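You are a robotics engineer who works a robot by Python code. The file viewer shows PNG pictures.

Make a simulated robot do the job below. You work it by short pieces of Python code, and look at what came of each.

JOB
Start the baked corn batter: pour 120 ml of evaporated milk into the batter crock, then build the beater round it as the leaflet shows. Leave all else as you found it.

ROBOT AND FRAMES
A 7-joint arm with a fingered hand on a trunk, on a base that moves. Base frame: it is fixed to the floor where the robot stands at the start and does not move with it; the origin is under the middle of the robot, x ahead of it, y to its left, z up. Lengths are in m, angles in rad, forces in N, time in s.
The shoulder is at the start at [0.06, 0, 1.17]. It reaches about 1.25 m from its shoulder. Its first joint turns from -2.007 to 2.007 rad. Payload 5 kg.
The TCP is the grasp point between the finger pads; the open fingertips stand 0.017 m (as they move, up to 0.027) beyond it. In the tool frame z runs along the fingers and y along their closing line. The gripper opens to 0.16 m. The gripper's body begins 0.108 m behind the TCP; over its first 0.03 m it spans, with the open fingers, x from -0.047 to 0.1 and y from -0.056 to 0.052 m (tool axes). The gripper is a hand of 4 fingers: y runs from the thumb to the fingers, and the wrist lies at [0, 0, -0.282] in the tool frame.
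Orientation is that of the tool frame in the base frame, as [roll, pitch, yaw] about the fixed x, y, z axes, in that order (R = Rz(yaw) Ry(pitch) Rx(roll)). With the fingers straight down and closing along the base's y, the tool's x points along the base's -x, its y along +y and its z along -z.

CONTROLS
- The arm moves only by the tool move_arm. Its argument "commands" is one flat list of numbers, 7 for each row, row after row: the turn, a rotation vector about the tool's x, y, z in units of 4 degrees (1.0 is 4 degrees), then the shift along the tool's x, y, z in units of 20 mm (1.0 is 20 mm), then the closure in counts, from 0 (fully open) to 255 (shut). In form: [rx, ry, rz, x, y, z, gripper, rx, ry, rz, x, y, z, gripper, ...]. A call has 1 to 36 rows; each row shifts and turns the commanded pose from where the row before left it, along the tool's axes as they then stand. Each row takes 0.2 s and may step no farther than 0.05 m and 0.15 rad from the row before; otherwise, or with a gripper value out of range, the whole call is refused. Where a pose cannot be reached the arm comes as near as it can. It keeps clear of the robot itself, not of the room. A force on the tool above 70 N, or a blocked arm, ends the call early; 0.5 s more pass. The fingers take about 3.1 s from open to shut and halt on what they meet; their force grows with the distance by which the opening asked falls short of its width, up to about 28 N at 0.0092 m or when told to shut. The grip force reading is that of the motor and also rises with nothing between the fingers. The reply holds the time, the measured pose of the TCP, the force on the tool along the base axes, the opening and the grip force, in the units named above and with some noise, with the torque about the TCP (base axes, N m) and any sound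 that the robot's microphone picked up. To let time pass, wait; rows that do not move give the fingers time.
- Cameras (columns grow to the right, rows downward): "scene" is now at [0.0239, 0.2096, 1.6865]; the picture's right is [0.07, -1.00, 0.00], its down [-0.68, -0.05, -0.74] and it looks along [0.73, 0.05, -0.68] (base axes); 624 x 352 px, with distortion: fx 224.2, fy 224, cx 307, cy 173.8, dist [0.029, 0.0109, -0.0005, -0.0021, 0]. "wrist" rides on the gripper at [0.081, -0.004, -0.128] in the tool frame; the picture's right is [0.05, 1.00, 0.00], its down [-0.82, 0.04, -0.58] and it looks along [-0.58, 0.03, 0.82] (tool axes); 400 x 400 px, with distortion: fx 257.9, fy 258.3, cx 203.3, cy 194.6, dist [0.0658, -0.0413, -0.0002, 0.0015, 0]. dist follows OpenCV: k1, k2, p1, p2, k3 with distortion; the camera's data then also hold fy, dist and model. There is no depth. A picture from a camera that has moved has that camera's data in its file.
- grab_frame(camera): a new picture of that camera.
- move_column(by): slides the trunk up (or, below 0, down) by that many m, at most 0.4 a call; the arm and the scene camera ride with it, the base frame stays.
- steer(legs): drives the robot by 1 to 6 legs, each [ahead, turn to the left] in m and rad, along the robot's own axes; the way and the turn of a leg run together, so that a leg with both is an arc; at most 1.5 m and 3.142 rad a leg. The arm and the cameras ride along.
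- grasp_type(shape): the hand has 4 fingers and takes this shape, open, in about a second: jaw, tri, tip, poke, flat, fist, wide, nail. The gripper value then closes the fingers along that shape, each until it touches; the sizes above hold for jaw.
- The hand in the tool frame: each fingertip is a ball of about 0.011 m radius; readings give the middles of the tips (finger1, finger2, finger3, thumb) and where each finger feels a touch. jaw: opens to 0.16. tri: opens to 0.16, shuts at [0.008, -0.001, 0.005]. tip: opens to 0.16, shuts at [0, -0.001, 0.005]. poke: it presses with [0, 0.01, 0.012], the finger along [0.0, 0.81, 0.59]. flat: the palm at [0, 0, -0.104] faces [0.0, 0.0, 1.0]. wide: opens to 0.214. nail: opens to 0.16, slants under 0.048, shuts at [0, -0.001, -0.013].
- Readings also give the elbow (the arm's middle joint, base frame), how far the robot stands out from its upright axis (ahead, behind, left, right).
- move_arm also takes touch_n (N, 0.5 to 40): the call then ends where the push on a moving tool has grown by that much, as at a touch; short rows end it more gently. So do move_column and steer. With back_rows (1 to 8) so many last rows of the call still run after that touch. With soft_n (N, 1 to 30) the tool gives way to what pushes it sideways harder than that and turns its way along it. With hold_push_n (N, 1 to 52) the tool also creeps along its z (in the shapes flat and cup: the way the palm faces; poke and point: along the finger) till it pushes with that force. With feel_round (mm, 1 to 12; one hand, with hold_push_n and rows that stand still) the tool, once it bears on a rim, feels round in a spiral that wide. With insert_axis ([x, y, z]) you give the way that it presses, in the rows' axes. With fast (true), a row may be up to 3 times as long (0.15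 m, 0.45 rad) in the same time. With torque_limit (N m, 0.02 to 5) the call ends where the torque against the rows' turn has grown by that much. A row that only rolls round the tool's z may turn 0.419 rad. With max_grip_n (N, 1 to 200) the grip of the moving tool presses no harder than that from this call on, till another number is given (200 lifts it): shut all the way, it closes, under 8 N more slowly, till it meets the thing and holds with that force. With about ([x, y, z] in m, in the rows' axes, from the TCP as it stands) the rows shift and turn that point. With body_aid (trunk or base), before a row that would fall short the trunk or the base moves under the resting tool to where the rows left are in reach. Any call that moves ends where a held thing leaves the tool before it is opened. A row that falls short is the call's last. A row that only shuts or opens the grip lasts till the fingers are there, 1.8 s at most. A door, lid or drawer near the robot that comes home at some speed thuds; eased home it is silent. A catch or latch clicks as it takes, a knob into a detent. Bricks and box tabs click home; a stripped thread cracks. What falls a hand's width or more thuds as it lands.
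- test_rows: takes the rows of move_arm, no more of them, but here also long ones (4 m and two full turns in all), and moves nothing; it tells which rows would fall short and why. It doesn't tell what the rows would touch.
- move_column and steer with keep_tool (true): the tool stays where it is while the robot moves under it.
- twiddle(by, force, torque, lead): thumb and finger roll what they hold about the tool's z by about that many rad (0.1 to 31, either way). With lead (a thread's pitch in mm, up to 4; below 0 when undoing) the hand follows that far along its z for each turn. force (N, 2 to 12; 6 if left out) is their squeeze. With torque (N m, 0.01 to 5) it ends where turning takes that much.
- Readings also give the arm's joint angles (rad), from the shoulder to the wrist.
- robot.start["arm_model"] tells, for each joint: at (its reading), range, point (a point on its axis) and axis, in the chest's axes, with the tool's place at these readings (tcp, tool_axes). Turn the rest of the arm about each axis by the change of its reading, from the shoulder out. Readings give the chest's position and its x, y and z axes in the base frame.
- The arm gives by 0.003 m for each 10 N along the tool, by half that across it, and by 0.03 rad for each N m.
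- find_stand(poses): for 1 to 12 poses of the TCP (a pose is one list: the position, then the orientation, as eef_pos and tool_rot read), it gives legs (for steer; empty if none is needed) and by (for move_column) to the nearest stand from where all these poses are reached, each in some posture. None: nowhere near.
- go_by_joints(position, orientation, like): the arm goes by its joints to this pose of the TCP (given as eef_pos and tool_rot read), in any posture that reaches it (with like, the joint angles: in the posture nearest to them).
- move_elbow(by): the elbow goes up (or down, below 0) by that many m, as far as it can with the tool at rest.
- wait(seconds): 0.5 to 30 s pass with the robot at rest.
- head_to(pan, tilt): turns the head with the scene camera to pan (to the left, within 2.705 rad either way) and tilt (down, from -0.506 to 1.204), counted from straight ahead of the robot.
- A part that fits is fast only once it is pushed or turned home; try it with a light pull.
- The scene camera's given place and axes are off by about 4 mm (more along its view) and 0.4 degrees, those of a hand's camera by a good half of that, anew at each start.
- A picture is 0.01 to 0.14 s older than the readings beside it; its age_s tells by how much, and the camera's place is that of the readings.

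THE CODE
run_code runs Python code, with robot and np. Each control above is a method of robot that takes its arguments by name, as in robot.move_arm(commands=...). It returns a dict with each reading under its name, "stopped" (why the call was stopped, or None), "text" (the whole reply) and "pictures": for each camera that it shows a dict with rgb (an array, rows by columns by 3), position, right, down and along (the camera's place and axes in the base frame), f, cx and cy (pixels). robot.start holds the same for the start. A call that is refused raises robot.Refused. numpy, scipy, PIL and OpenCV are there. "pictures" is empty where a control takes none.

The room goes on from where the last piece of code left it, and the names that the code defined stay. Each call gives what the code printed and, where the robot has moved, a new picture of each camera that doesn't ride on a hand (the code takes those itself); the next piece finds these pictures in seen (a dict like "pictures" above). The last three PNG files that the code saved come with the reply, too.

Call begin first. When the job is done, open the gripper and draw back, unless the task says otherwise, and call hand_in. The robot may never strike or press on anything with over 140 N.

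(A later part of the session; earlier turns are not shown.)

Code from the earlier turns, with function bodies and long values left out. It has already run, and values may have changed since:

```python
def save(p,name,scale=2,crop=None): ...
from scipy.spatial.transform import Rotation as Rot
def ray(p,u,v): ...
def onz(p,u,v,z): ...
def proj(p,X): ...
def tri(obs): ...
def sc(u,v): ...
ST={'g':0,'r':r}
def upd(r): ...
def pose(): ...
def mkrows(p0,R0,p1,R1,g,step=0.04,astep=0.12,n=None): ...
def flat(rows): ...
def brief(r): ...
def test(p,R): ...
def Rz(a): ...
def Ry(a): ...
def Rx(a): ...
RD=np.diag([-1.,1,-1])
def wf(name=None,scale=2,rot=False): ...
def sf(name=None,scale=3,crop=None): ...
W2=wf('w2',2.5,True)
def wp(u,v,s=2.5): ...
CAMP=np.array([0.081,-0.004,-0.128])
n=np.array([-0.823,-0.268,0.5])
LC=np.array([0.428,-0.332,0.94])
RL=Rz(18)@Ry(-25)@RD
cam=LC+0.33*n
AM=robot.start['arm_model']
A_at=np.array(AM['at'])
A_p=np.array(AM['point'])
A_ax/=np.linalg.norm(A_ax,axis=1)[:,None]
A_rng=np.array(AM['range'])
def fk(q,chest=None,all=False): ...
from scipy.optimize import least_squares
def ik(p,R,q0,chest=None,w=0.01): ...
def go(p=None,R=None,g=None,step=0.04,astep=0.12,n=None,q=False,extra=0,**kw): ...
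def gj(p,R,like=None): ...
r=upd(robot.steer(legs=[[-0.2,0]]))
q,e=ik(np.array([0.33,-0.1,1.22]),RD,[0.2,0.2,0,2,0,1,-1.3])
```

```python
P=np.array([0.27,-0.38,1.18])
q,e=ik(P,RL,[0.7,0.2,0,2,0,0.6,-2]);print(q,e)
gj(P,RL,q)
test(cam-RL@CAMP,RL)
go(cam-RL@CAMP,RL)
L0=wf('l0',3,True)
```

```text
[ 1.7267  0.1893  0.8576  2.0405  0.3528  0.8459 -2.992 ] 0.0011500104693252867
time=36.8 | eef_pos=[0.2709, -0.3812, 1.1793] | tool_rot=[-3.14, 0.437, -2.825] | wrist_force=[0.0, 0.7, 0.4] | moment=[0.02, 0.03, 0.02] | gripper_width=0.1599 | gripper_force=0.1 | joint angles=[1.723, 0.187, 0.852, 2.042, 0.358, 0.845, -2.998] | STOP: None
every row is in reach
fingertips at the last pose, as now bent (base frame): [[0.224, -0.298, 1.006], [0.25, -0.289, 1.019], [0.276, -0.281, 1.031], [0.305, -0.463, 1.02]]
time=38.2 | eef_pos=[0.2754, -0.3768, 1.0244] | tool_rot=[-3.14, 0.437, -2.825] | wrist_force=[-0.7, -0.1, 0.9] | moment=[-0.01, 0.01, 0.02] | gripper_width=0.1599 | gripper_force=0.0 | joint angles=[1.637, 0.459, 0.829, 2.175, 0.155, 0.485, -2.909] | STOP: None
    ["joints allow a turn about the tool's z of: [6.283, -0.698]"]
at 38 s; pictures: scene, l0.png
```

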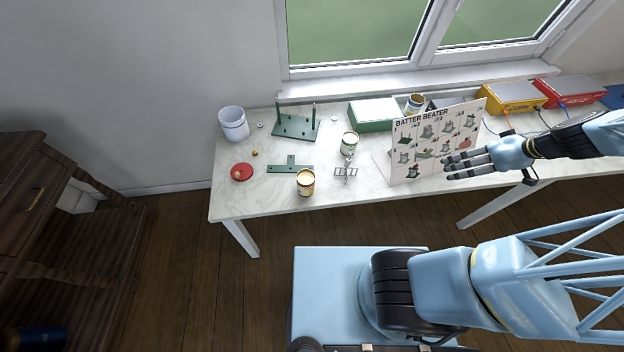

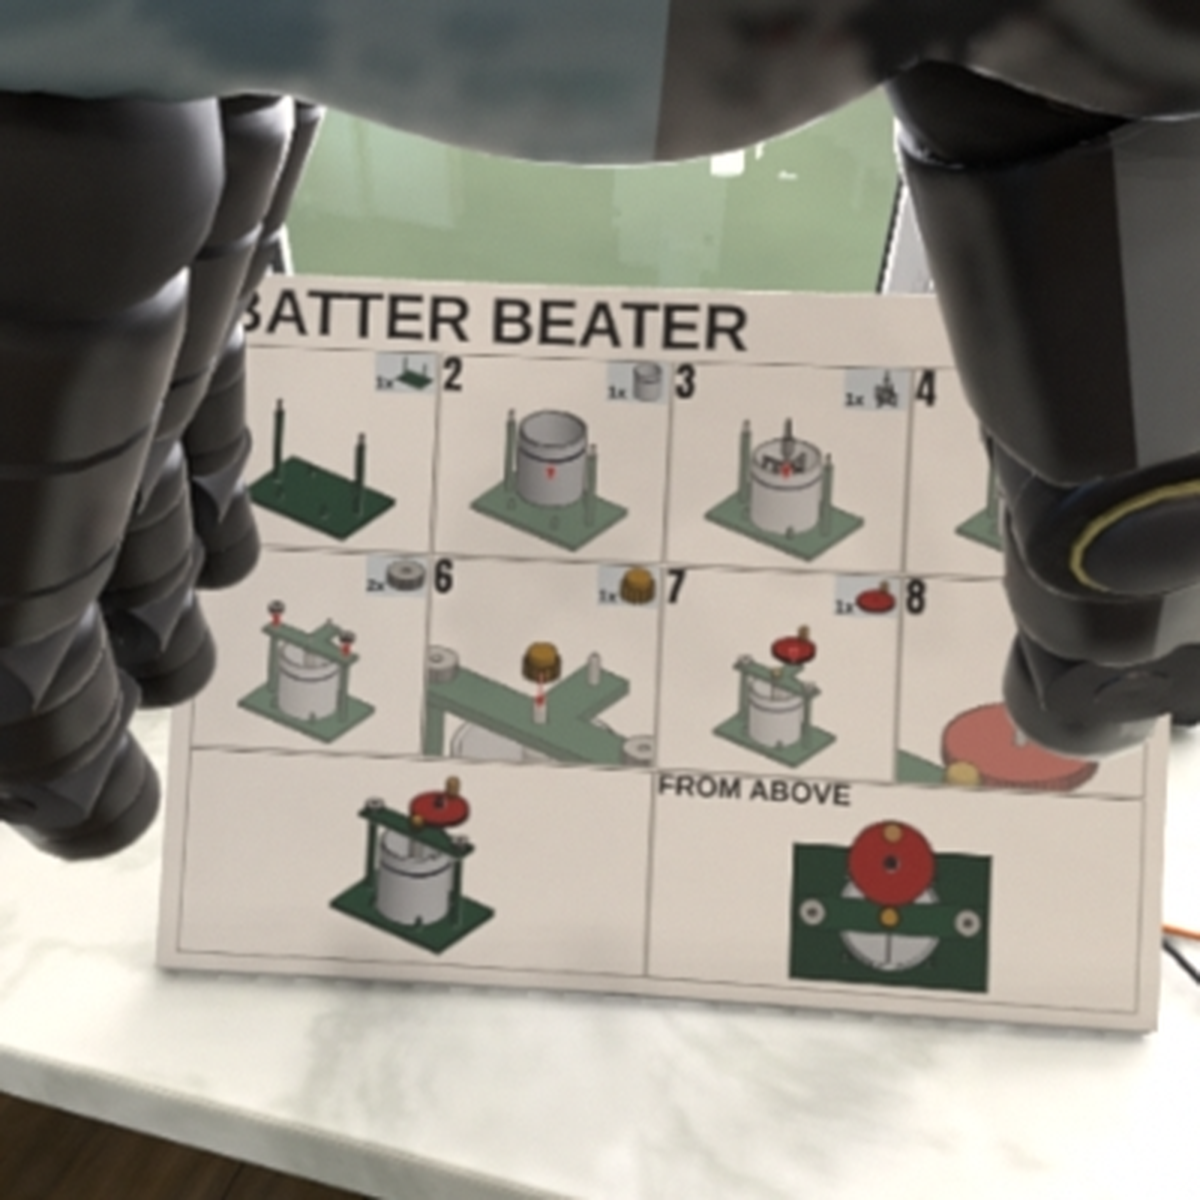

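```python
rt=np.array([0.31,-0.95,0]);up=np.array([0.475,0.155,0.866])
go(LC+0.225*n+0.10*rt+0.035*up-RL@CAMP,RL)
L1=wf('l1',3,True)
go(LC+0.225*n-0.09*rt+0.035*up-RL@CAMP,RL)
L2=wf('l2',3,True)
```

```text
time=39.6 | eef_pos=[0.4102, -0.4378, 0.9998] | tool_rot=[3.138, 0.435, -2.835] | wrist_force=[0.1, 0.6, 0.8] | moment=[-0.01, -0.02, 0.01] | gripper_width=0.1599 | gripper_force=0.1 | joint angles=[1.367, 0.691, 0.73, 1.838, -0.093, 0.553, -2.615] | STOP: None
    ["joints allow a turn about the tool's z of: [6.283, -1.222]"]
time=41.1 | eef_pos=[0.3517, -0.258, 1.0023] | tool_rot=[-3.139, 0.437, -2.828] | wrist_force=[-0.7, 0.2, 0.0] | moment=[-0.01, 0.0, 0.0] | gripper_width=0.1599 | gripper_force=0.0 | joint angles=[1.398, 0.464, 0.859, 2.267, 0.016, 0.291, -2.539] | STOP: None
    ["joints allow a turn about the tool's z of: [6.283, -1.571]"]
at 41 s; pictures: scene, l1.png, l2.png
```

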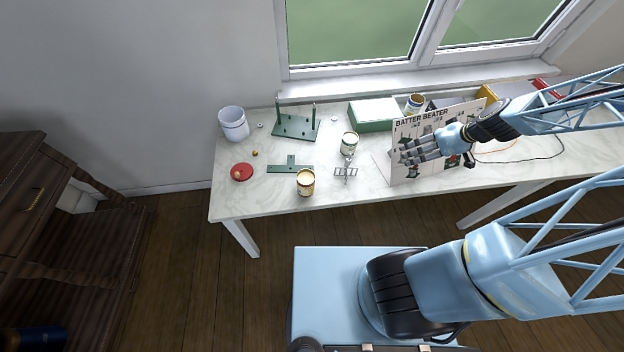

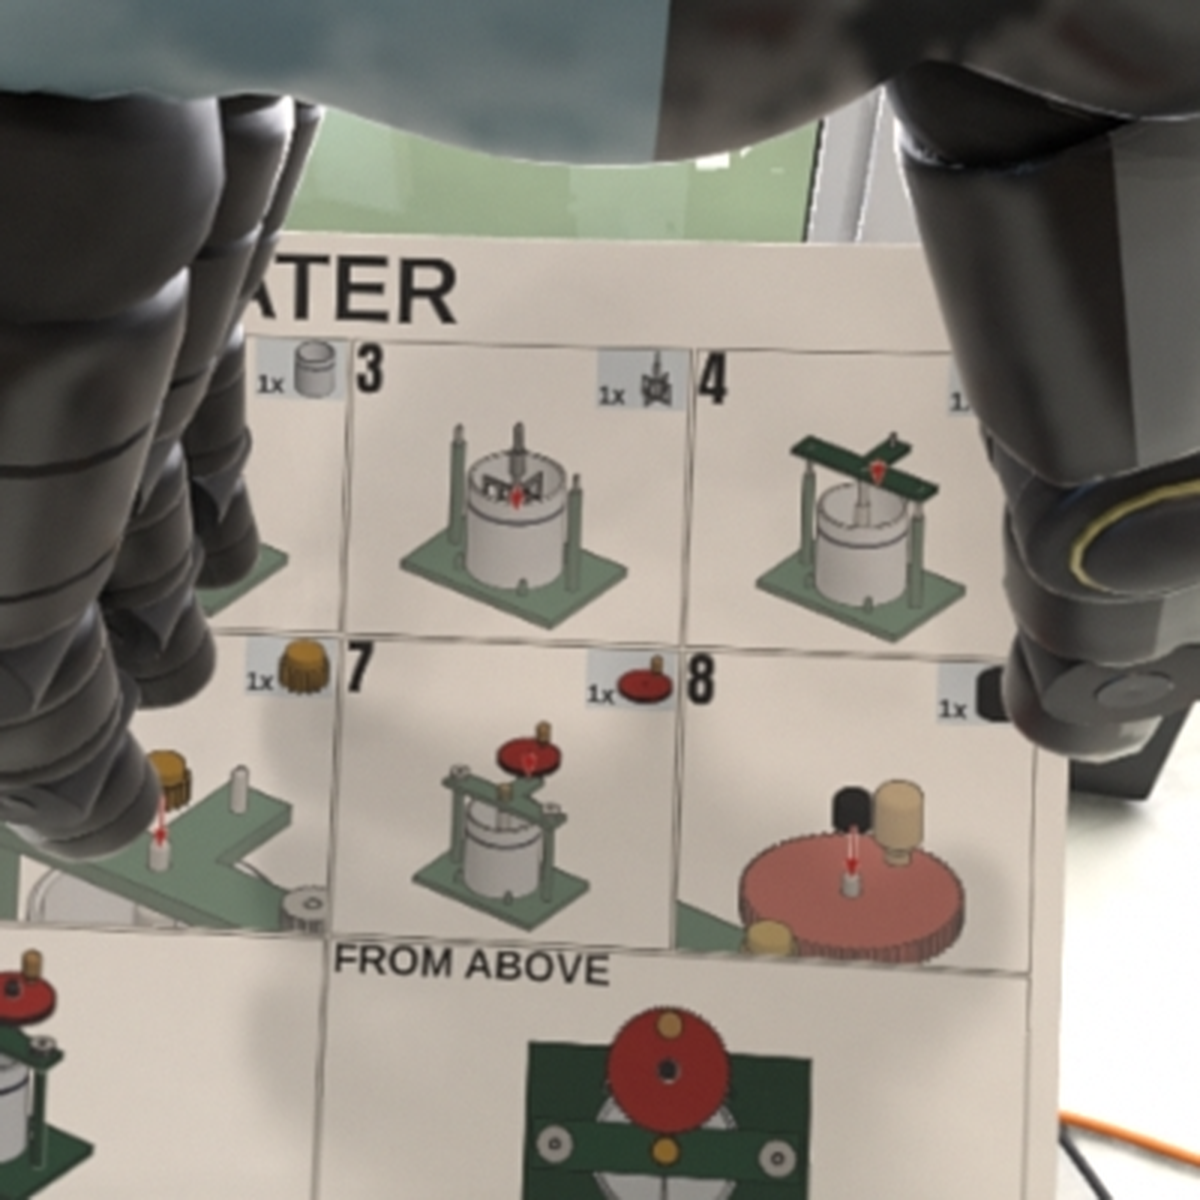

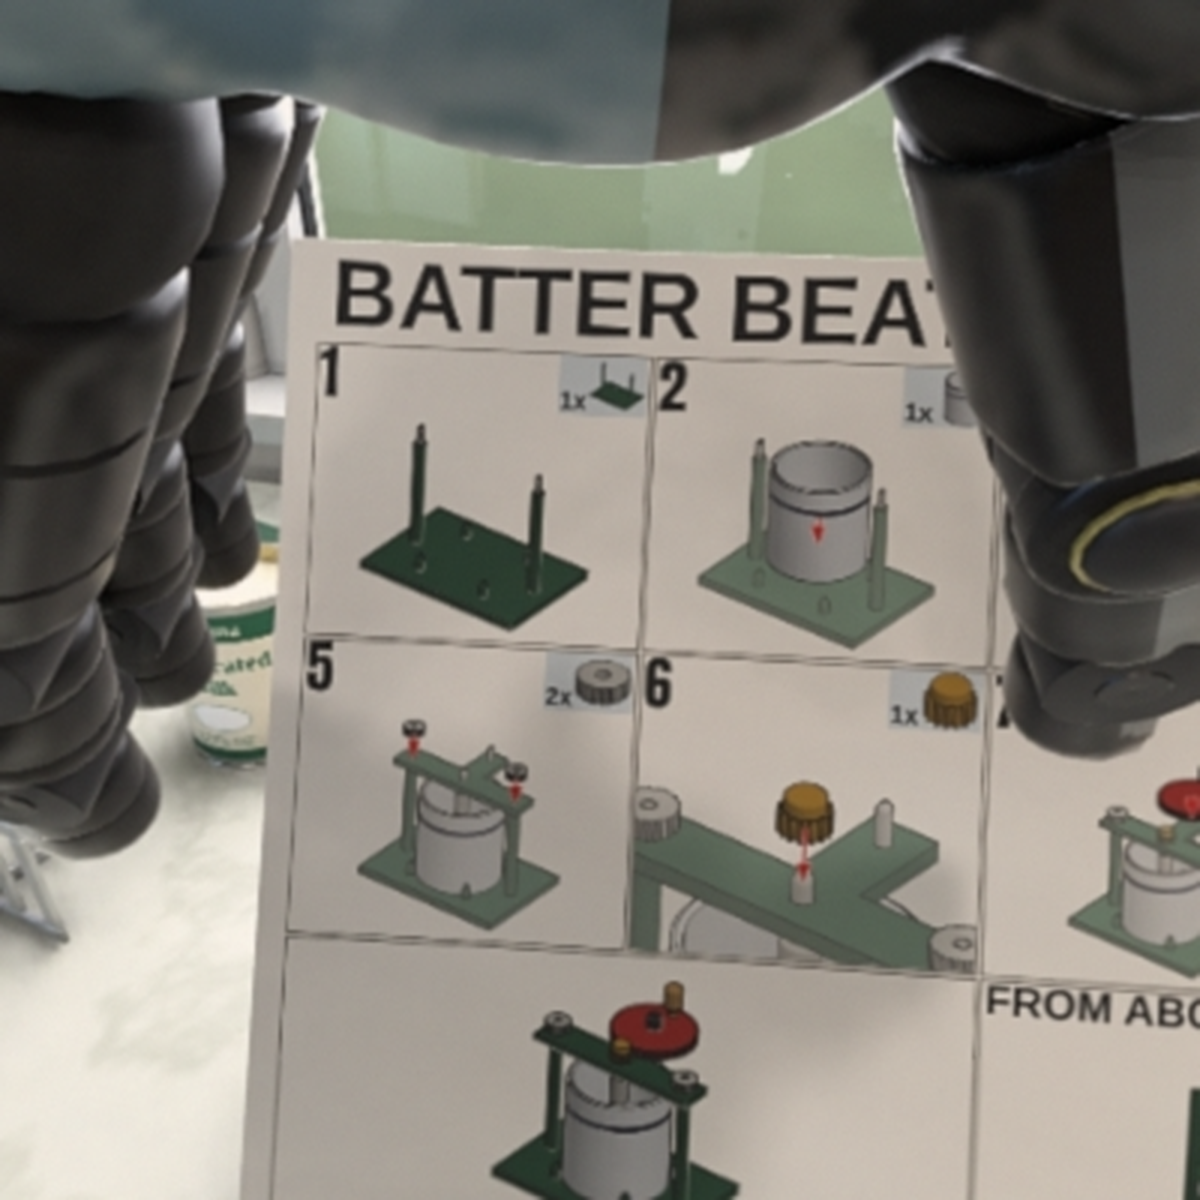

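```python
go([0.22,-0.22,1.08],RL,q=True)
Rl=Rz(45)@Ry(-15)@RD
test([0.27,-0.17,1.1],Rl)
go([0.22,-0.20,1.1],Rl)
L3=wf('l3',3,True)
go([0.25,-0.1,1.22],Rz(20)@RD)
print(ST['r']['text'])
```

```text
time=42.6 | eef_pos=[0.2462, -0.2286, 1.065] | tool_rot=[3.136, 0.432, -2.821] | wrist_force=[-0.8, 0.2, 0.3] | moment=[0.01, 0.02, 0.03] | gripper_width=0.1599 | gripper_force=0.1 | joint angles=[1.965, 0.185, 1.267, 2.442, 0.45, 0.468, -2.998] | STOP: None
    ['out of reach, approached as far as the arm can: row 4 (row 4: joint 1, 7 at its end (1 is at the shoulder); short by 0.031 m and 0.0 rad)', "joints allow a turn about the tool's z of: [6.283, 0.0]"]
Traceback (most recent call last):
  File "code12", line 2, in <module>
    go([0.22,-0.22,1.08],RL,q=True)
    ~~^^^^^^^^^^^^^^^^^^^^^^^^^^^^^
  File "code9", line 12, in go
    if bad or (r['stopped'] and 'touch_n' not in kw and 'hold_push_n' not in kw and 'torque_limit' not in kw): raise RuntimeError('move did not finish')
                                                                                                               ^^^^^^^^^^^^^^^^^^^^^^^^^^^^^^^^^^^^^^^^^
RuntimeError: move did not finish
at 43 s; pictures: scene
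```

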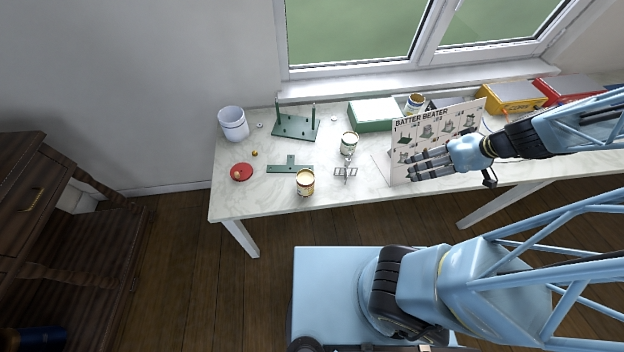

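```python
go([0.29,-0.22,1.2],Rz(10)@Ry(-10)@RD)
P=np.array([0.36,-0.02,1.24])
q,e=ik(P,RD,[0.0,0.2,0,2,0,1.0,-1.6]);print(q,e)
gj(P,RD,q)
L3=wf('l3',3,True)
```

```text
time=44.0 | eef_pos=[0.2886, -0.2198, 1.2001] | tool_rot=[-3.137, 0.178, -2.967] | wrist_force=[0.5, 0.1, 0.2] | moment=[0.04, -0.03, 0.01] | gripper_width=0.1599 | gripper_force=0.2 | joint angles=[1.634, -0.087, 1.042, 2.136, 0.241, 0.93, -2.464] | STOP: None
    ["joints allow a turn about the tool's z of: [5.585, -0.524]"]
[ 0.0204  0.0362 -0.0195  1.9472 -0.      1.1582 -1.6106] 2.1960641117649187e-05
time=51.4 | eef_pos=[0.3602, -0.0209, 1.2409] | tool_rot=[3.14, 0.003, -3.14] | wrist_force=[0.3, 0.1, 0.3] | moment=[0.02, 0.03, 0.03] | gripper_width=0.1599 | gripper_force=0.0 | joint angles=[0.023, 0.033, -0.021, 1.95, 0.003, 1.154, -1.618] | STOP: None
at 51 s; pictures: scene, l3.png
```

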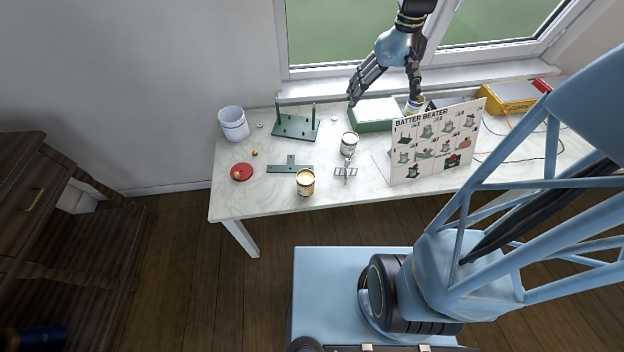

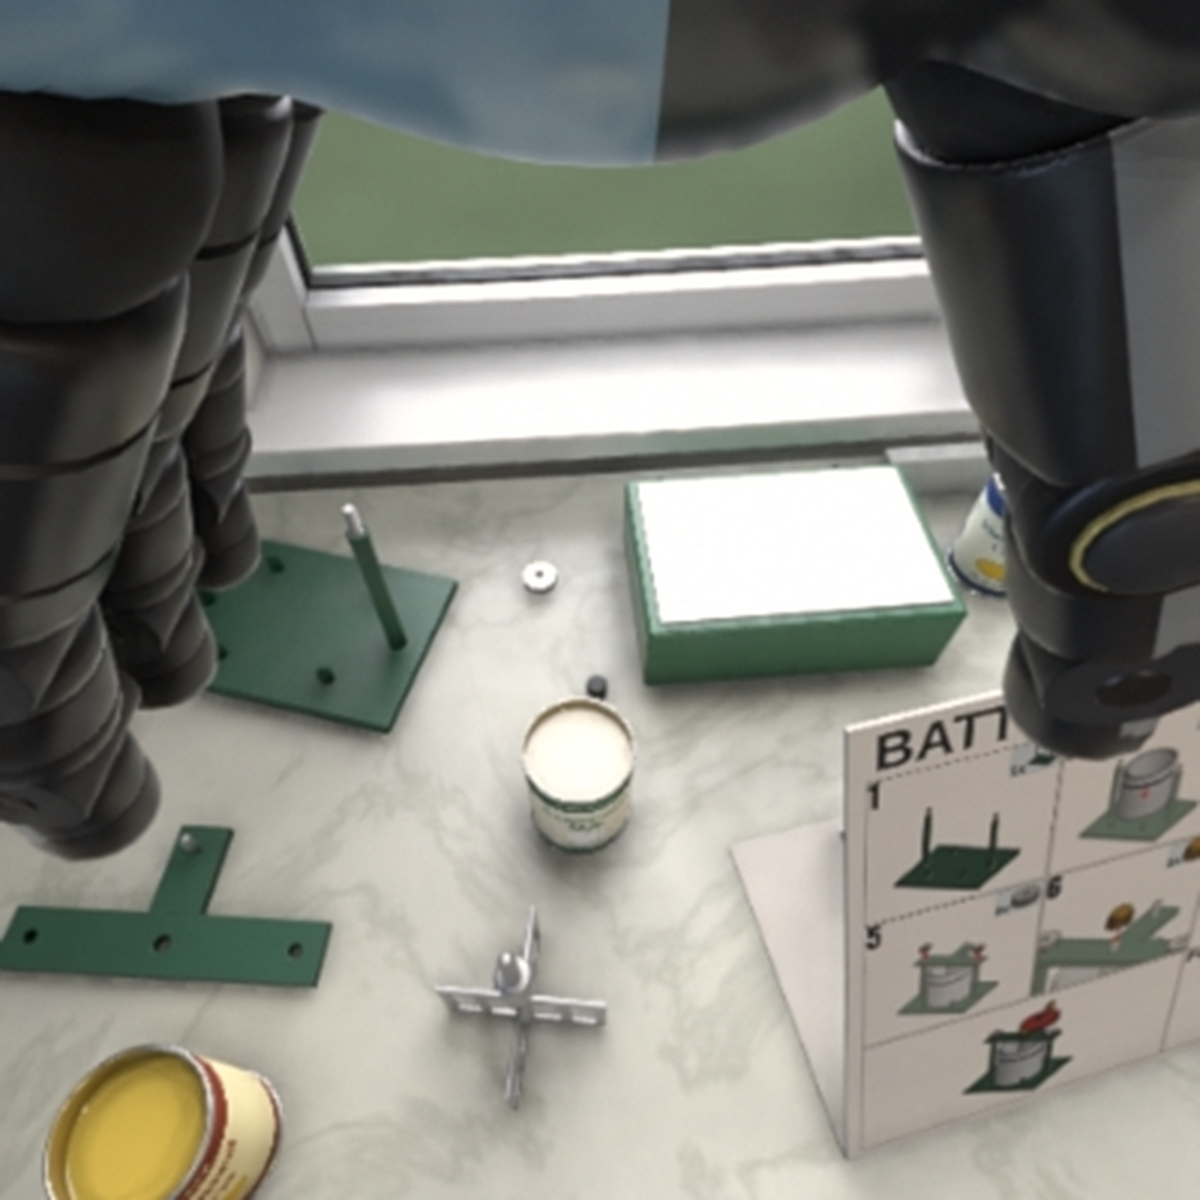

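```python
print('dasher top',tri([(W2,*wp(773,765)),(L3,*wp(506,961,3)),(L0x,*wp(527,1031,3))] if False else [(W2,*wp(773,765)),(L3,*wp(506,961,3))]))
print('postR top',tri([(W2,*wp(491,204)),(L3,*wp(349,509,3))]))
print('cap',tri([(W2,*wp(719,403)),(L3,*wp(597,683,3))]))
print('nutR',tri([(W2,*wp(642,271)),(L3,*wp(539,574,3))]))
go([0.30,0.0,1.06],RD)
A1=wf('a1',3,True)
```

```text
dasher top (array([0.3619, 0.0192, 0.9529]), [0.0008, 0.0008])
postR top (array([0.6483, 0.1619, 0.9652]), [0.0001, 0.0001])
cap (array([ 0.6113, -0.0155,  0.8018]), [0.0009, 0.0009])
nutR (array([0.7255, 0.0438, 0.8029]), [0.0004, 0.0004])
time=52.9 | eef_pos=[0.2993, -0.0004, 1.0605] | tool_rot=[-3.141, -0.004, 3.139] | wrist_force=[-0.2, -0.2, 0.2] | moment=[-0.02, -0.06, -0.01] | gripper_width=0.1599 | gripper_force=0.0 | joint angles=[0.002, 0.126, 0.003, 2.299, -0.003, 0.723, -1.566] | STOP: None
    ["joints allow a turn about the tool's z of: [4.712, -1.396]"]
at 53 s; pictures: scene, a1.png
```

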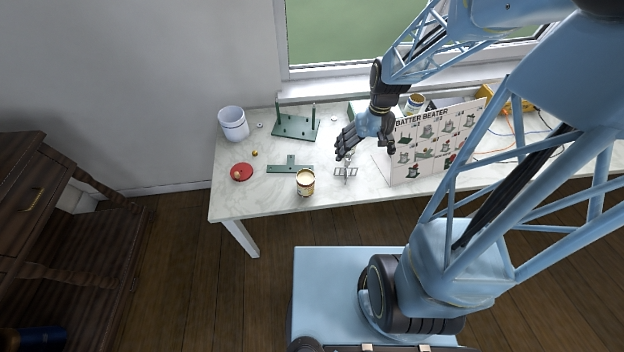

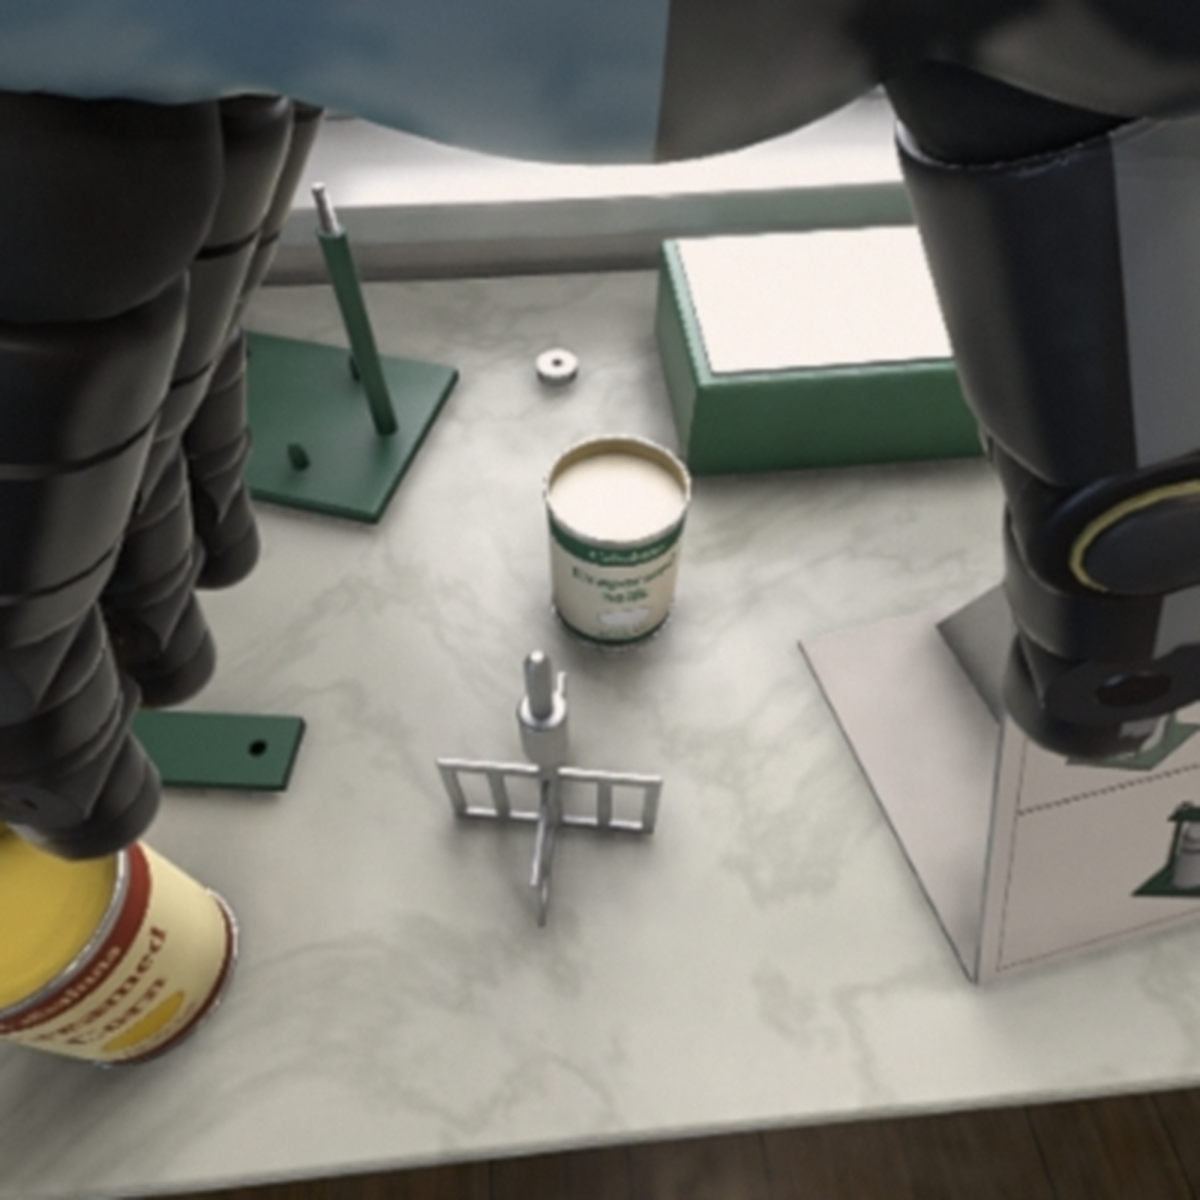

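```python
go([0.32,0.0,1.2],RD,q=True)
r=upd(robot.steer(legs=[[0,1.3],[0.2,0],[0,-1.3]]));print(r['text'])
```

```text
time: 62.4
eef_pos: [0.3754, 0.1906, 1.1974]
tool_rot: [-3.138, 0.0, 3.13]
wrist_force: [0.4, 0.2, 0.6]
moment: [-0.01, 0.03, -0.02]
gripper_width: 0.1599
gripper_force: 0.0
shape: jaw
fingertips: [[0.0303, 0.0905, 0.0061], [-0.0001, 0.0904, 0.0056], [-0.0307, 0.0903, 0.0064], [0.0001, -0.0922, 0.004]]
joint angles: [0.002, -0.01, 0.009, 2.098, -0.003, 1.056, -1.562]
elbow: [-0.0463, 0.1927, 1.6696]
trunk travel left (down, up): [-0.525, 0.465]
robot x, y, heading: [-0.1432, 0.1932, -0.011]
stands out: [0.57, 0.31, 0.35, 0.35]
chest position: [-0.1451, 0.1939, 1.1691]
chest axes: [[0.9999, -0.0115, 0.0], [0.0115, 0.9999, -0.0002], [0.0, 0.0002, 1.0]]
head pan, tilt: [0.0, 1.0]
at 62 s; pictures: scene
```

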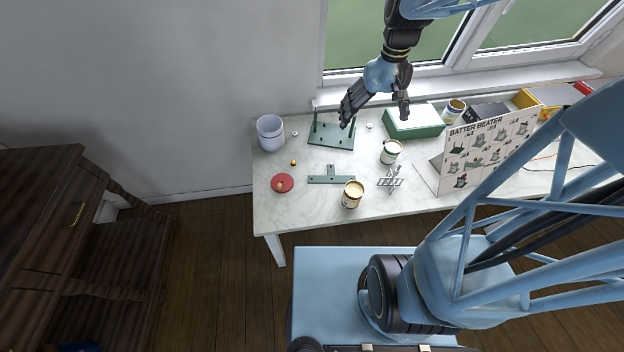

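```python
def wf(name=None,scale=2.5,rot=True):
    r=robot.grab_frame(camera='wrist');p=dict(r['pictures']['wrist'])
    p['tp'],p['tR']=pose()
    if name: save(p['rgb'][::-1,::-1] if rot else p,name,scale)
    return p
def look(target,R,dist):
    d=R@np.array([-0.5766,0.0304,0.8165]);return np.array(target)-d*dist-R@CAMP
V=[]
for yaw,pit,tg in [(0,15,(0.44,0.33,0.8)),(60,10,(0.47,0.35,0.8)),(-60,10,(0.47,0.33,0.8))]:
    R=Rz(yaw)@Ry(pit)@RD;P=look(tg,R,0.37);print(P)
    go(P,R,extra=2);V.append(wf('v%d'%len(V)))
a=wf();b=wf();print(a['position'],b['position'],V[-1]['position'],a['along'],b['along'])
```

```text
[0.3572 0.3228 1.0024]
time=64.3 | eef_pos=[0.3572, 0.3222, 1.0034] | tool_rot=[-3.139, -0.26, 3.138] | wrist_force=[0.3, 0.3, 1.1] | moment=[-0.01, -0.01, 0.01] | gripper_width=0.1599 | gripper_force=0.0 | joint angles=[-0.15, 0.37, 0.124, 2.133, 0.024, 0.894, -1.323] | STOP: None
    ['mean force: [0.0, 0.2, -0.51]', "joints allow a turn about the tool's z of: [5.585, -2.967]"]
[0.4262 0.2597 0.9944]
time=66.6 | eef_pos=[0.4258, 0.2599, 0.9938] | tool_rot=[3.139, -0.179, -2.09] | wrist_force=[0.8, 0.5, -0.1] | moment=[-0.01, -0.01, -0.03] | gripper_width=0.1599 | gripper_force=0.1 | joint angles=[0.0, 0.414, 0.25, 2.093, -0.319, 0.799, -2.154] | STOP: None
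    ['mean force: [0.09, -0.62, 0.46]', "joints allow a turn about the tool's z of: [6.283, -1.571]"]
[0.4137 0.4131 0.9944]
time=70.9 | eef_pos=[0.4138, 0.4128, 0.9938] | tool_rot=[3.138, -0.181, 2.088] | wrist_force=[0.4, 0.4, -0.7] | moment=[-0.01, -0.02, -0.01] | gripper_width=0.1599 | gripper_force=0.1 | joint angles=[-0.349, 0.405, -0.019, 2.08, 0.286, 0.71, -0.421] | STOP: None
    ['mean force: [0.11, 0.0, 0.0]', "joints allow a turn about the tool's z of: [4.189, -3.84]"]
[0.3821 0.4589 1.1365] [0.3821 0.4589 1.1365] [0.3821 0.4589 1.1365] [ 0.2363 -0.3499 -0.9065] [ 0.2363 -0.3499 -0.9065]
at 71 s; pictures: scene, v0.png, v1.png, v2.png
```

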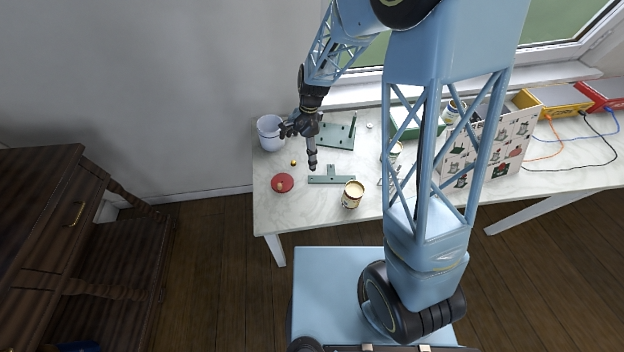

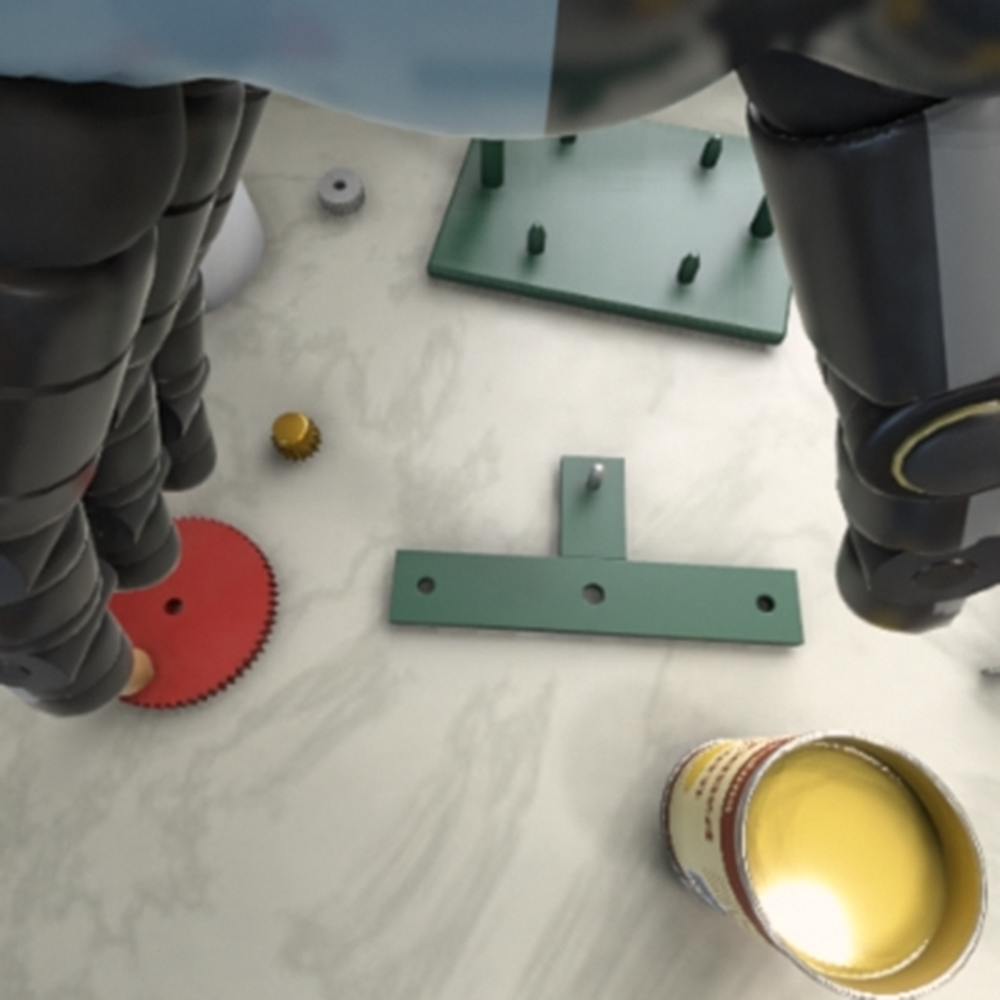

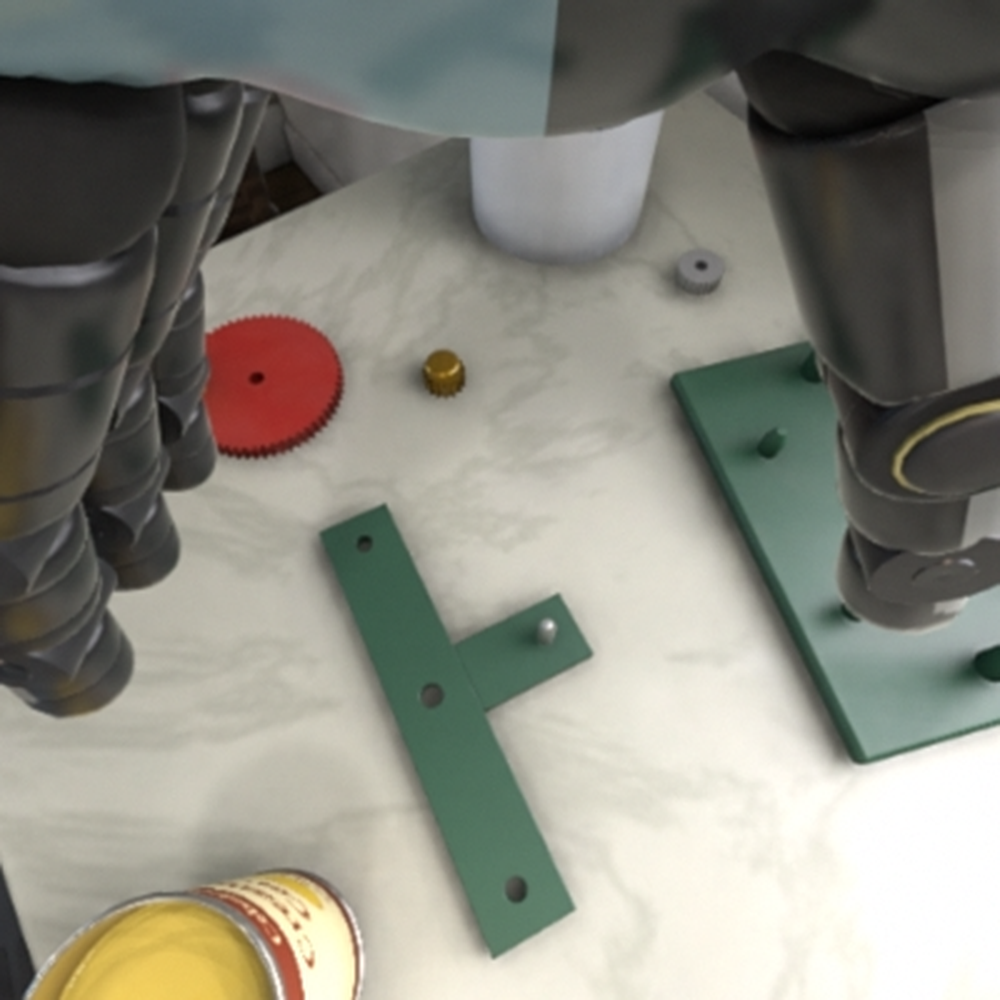

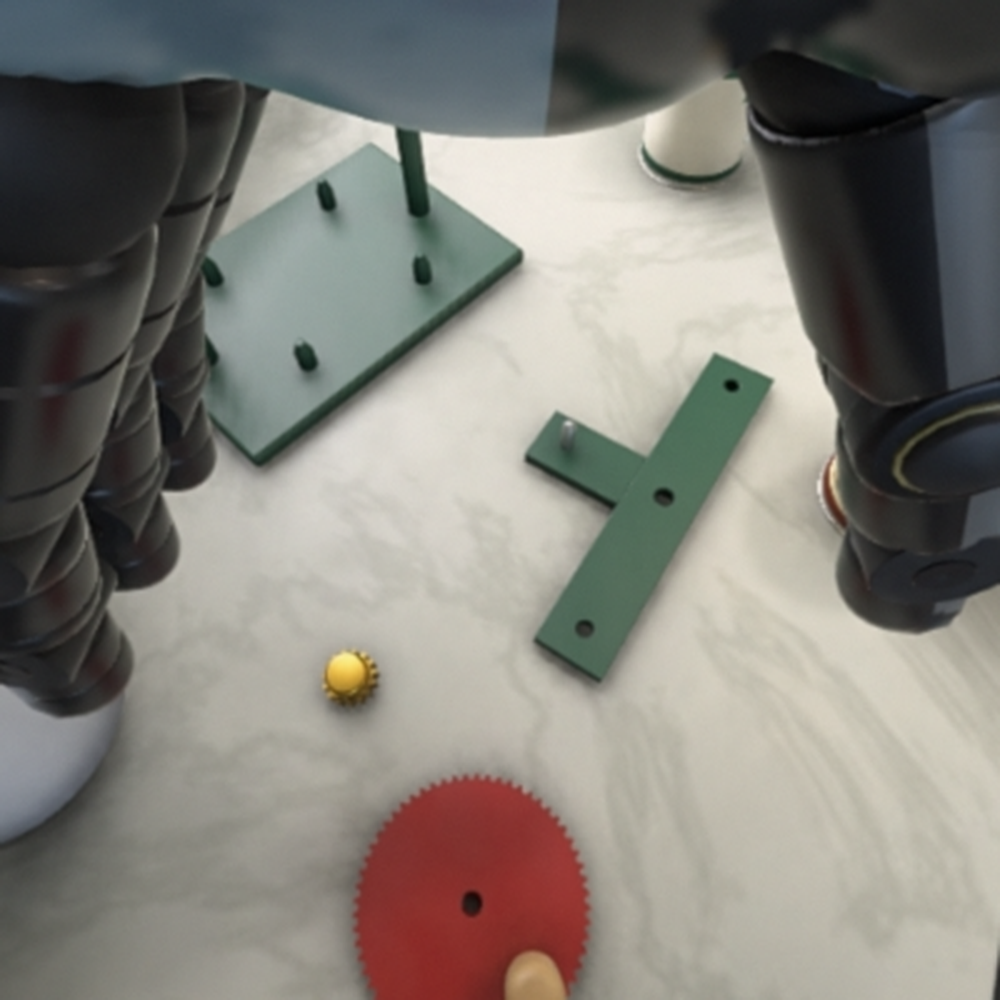

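```python
for yaw,pit,tg,d in [(-120,10,(0.5,0.3,0.8),0.42),(-70,10,(0.56,0.08,0.8),0.42),(0,15,(0.60,0.1,0.8),0.42)]:
    R=Rz(yaw)@Ry(pit)@RD;P=look(tg,R,d);print(P)
    go(P,R,extra=2);V.append(wf('v%d'%len(V)))
```

```text
[0.5531 0.4095 1.0397]
time=73.3 | eef_pos=[0.5526, 0.4118, 1.0412] | tool_rot=[3.139, -0.174, 1.049] | wrist_force=[0.0, 0.4, -0.4] | moment=[0.0, 0.03, -0.03] | gripper_width=0.1599 | gripper_force=0.0 | joint angles=[-0.532, 0.492, -0.312, 1.829, 0.396, 0.752, 0.496] | STOP: None
    ['mean force: [0.32, -0.24, 0.01]', "joints allow a turn about the tool's z of: [2.967, -4.712]"]
[0.5102 0.1911 1.0397]
time=75.5 | eef_pos=[0.5114, 0.1906, 1.0388] | tool_rot=[3.133, -0.176, 1.922] | wrist_force=[0.4, 0.5, -0.8] | moment=[0.0, -0.02, 0.0] | gripper_width=0.1599 | gripper_force=0.0 | joint angles=[-0.066, 0.44, -0.171, 1.894, 0.298, 0.908, -0.649] | STOP: None
    ['mean force: [-0.2, -0.72, -0.26]', "joints allow a turn about the tool's z of: [4.363, -3.491]"]
[0.4999 0.0912 1.0493]
time=78.1 | eef_pos=[0.5, 0.0913, 1.0521] | tool_rot=[3.141, -0.267, 3.141] | wrist_force=[0.1, 0.4, -0.1] | moment=[-0.02, -0.02, 0.05] | gripper_width=0.1599 | gripper_force=0.0 | joint angles=[0.148, 0.515, 0.009, 1.742, -0.049, 1.15, -1.696] | STOP: None
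    ['mean force: [0.16, -0.61, 0.5]', "joints allow a turn about the tool's z of: [5.76, -2.269]"]
at 78 s; pictures: scene, v3.png, v4.png, v5.png
```

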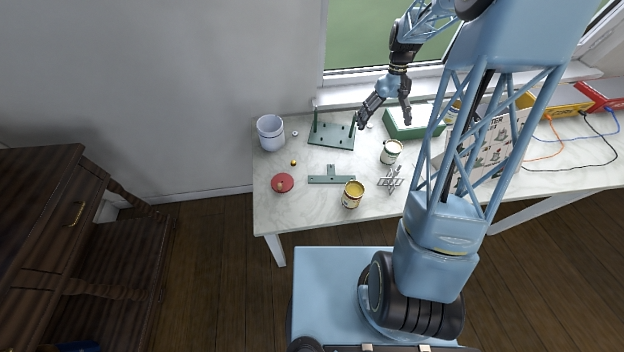

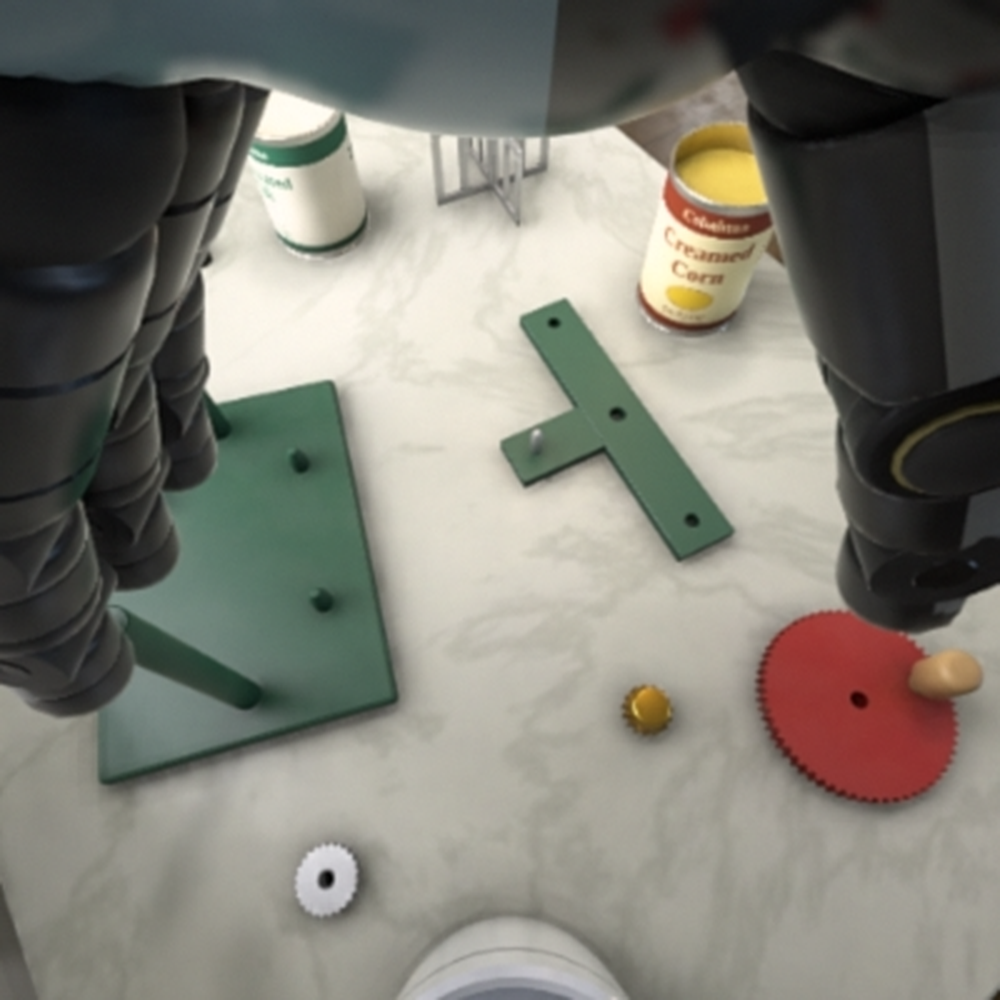

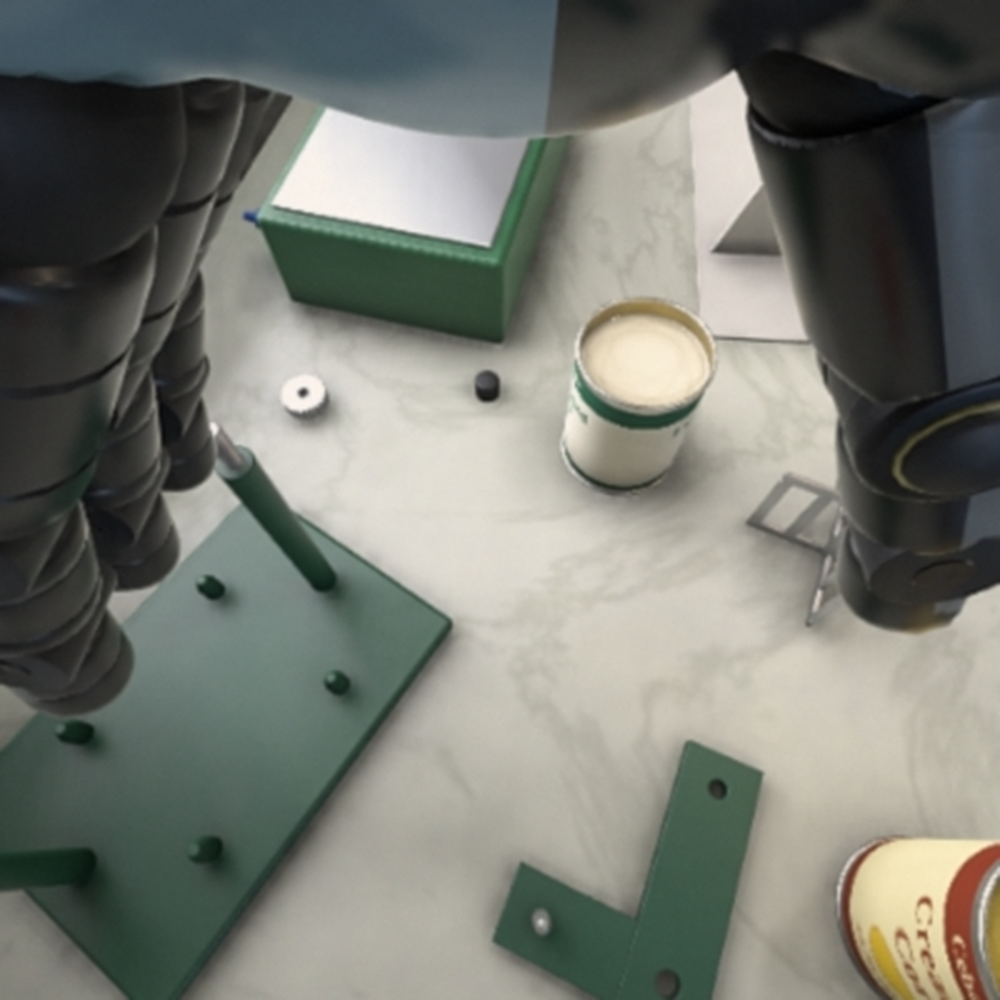

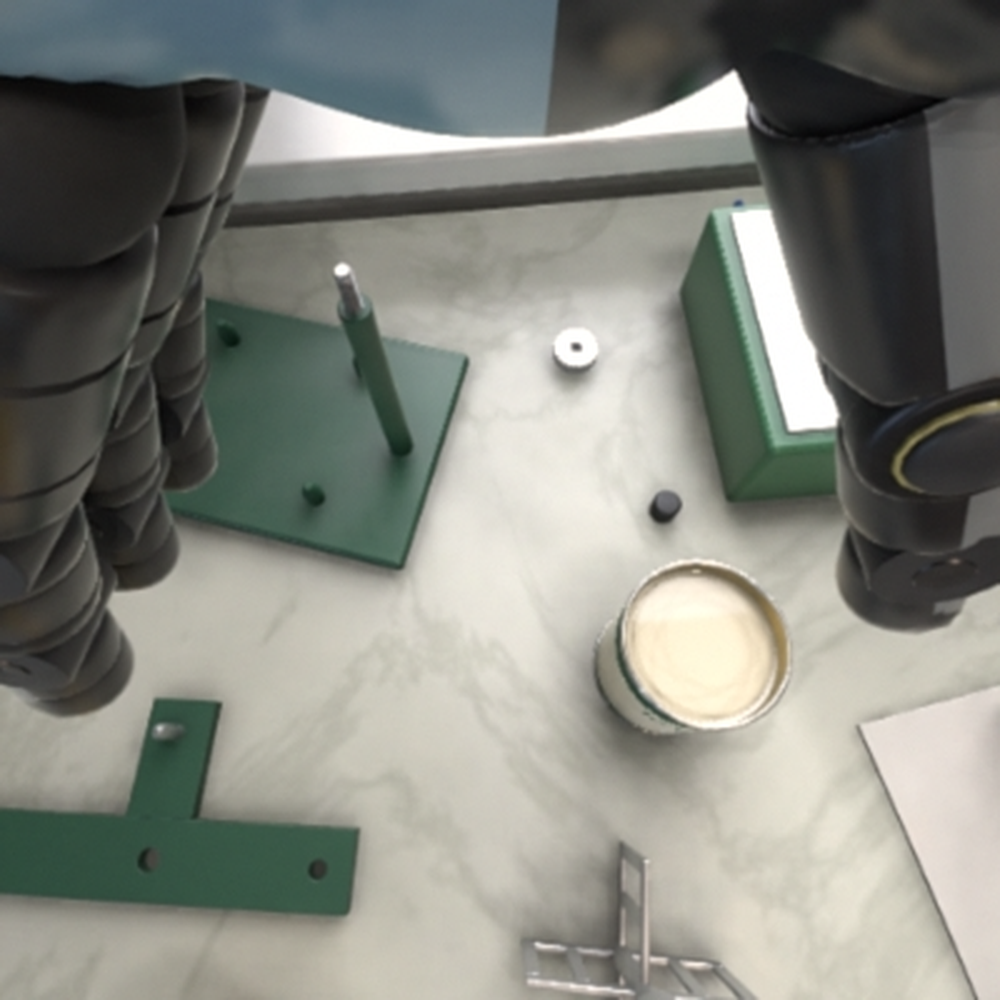

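```python
for yaw,pit,tg,d in [(0,10,(0.68,0.27,0.8),0.42),(15,15,(0.63,0.5,0.8),0.44),(60,10,(0.60,0.5,0.8),0.44)]:
    R=Rz(yaw)@Ry(pit)@RD;P=look(tg,R,d);print(P)
    go(P,R,extra=2);V.append(wf('v%d'%len(V)))
```

```text
[0.5586 0.2612 1.0397]
time=80.1 | eef_pos=[0.5597, 0.2603, 1.0368] | tool_rot=[-3.138, -0.175, -3.137] | wrist_force=[-0.5, -0.5, 0.1] | moment=[-0.01, 0.03, -0.03] | gripper_width=0.1599 | gripper_force=0.0 | joint angles=[-0.061, 0.576, 0.065, 1.663, -0.023, 1.077, -1.456] | STOP: None
    ['mean force: [-0.04, 0.32, -0.09]', "joints allow a turn about the tool's z of: [5.236, -2.443]"]
[0.5291 0.4633 1.0681]
time=81.9 | eef_pos=[0.5296, 0.4619, 1.0689] | tool_rot=[-3.137, -0.263, -2.882] | wrist_force=[-0.3, 0.6, 1.2] | moment=[0.01, -0.02, -0.04] | gripper_width=0.1599 | gripper_force=0.2 | joint angles=[-0.304, 0.635, 0.161, 1.494, -0.056, 1.279, -1.372] | STOP: None
    ['mean force: [-0.32, 0.3, -0.1]', "joints allow a turn about the tool's z of: [5.236, -2.443]"]
[0.5432 0.3828 1.0577]
time=84.0 | eef_pos=[0.5413, 0.385, 1.0562] | tool_rot=[-3.14, -0.173, -2.097] | wrist_force=[0.5, 1.3, -1.5] | moment=[0.02, 0.0, -0.04] | gripper_width=0.1599 | gripper_force=0.0 | joint angles=[-0.15, 0.56, 0.281, 1.662, -0.288, 1.094, -2.07] | STOP: None
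    ['mean force: [0.38, -0.14, -0.07]', "joints allow a turn about the tool's z of: [6.109, -1.571]"]
at 84 s; pictures: scene, v6.png, v7.png, v8.png
```

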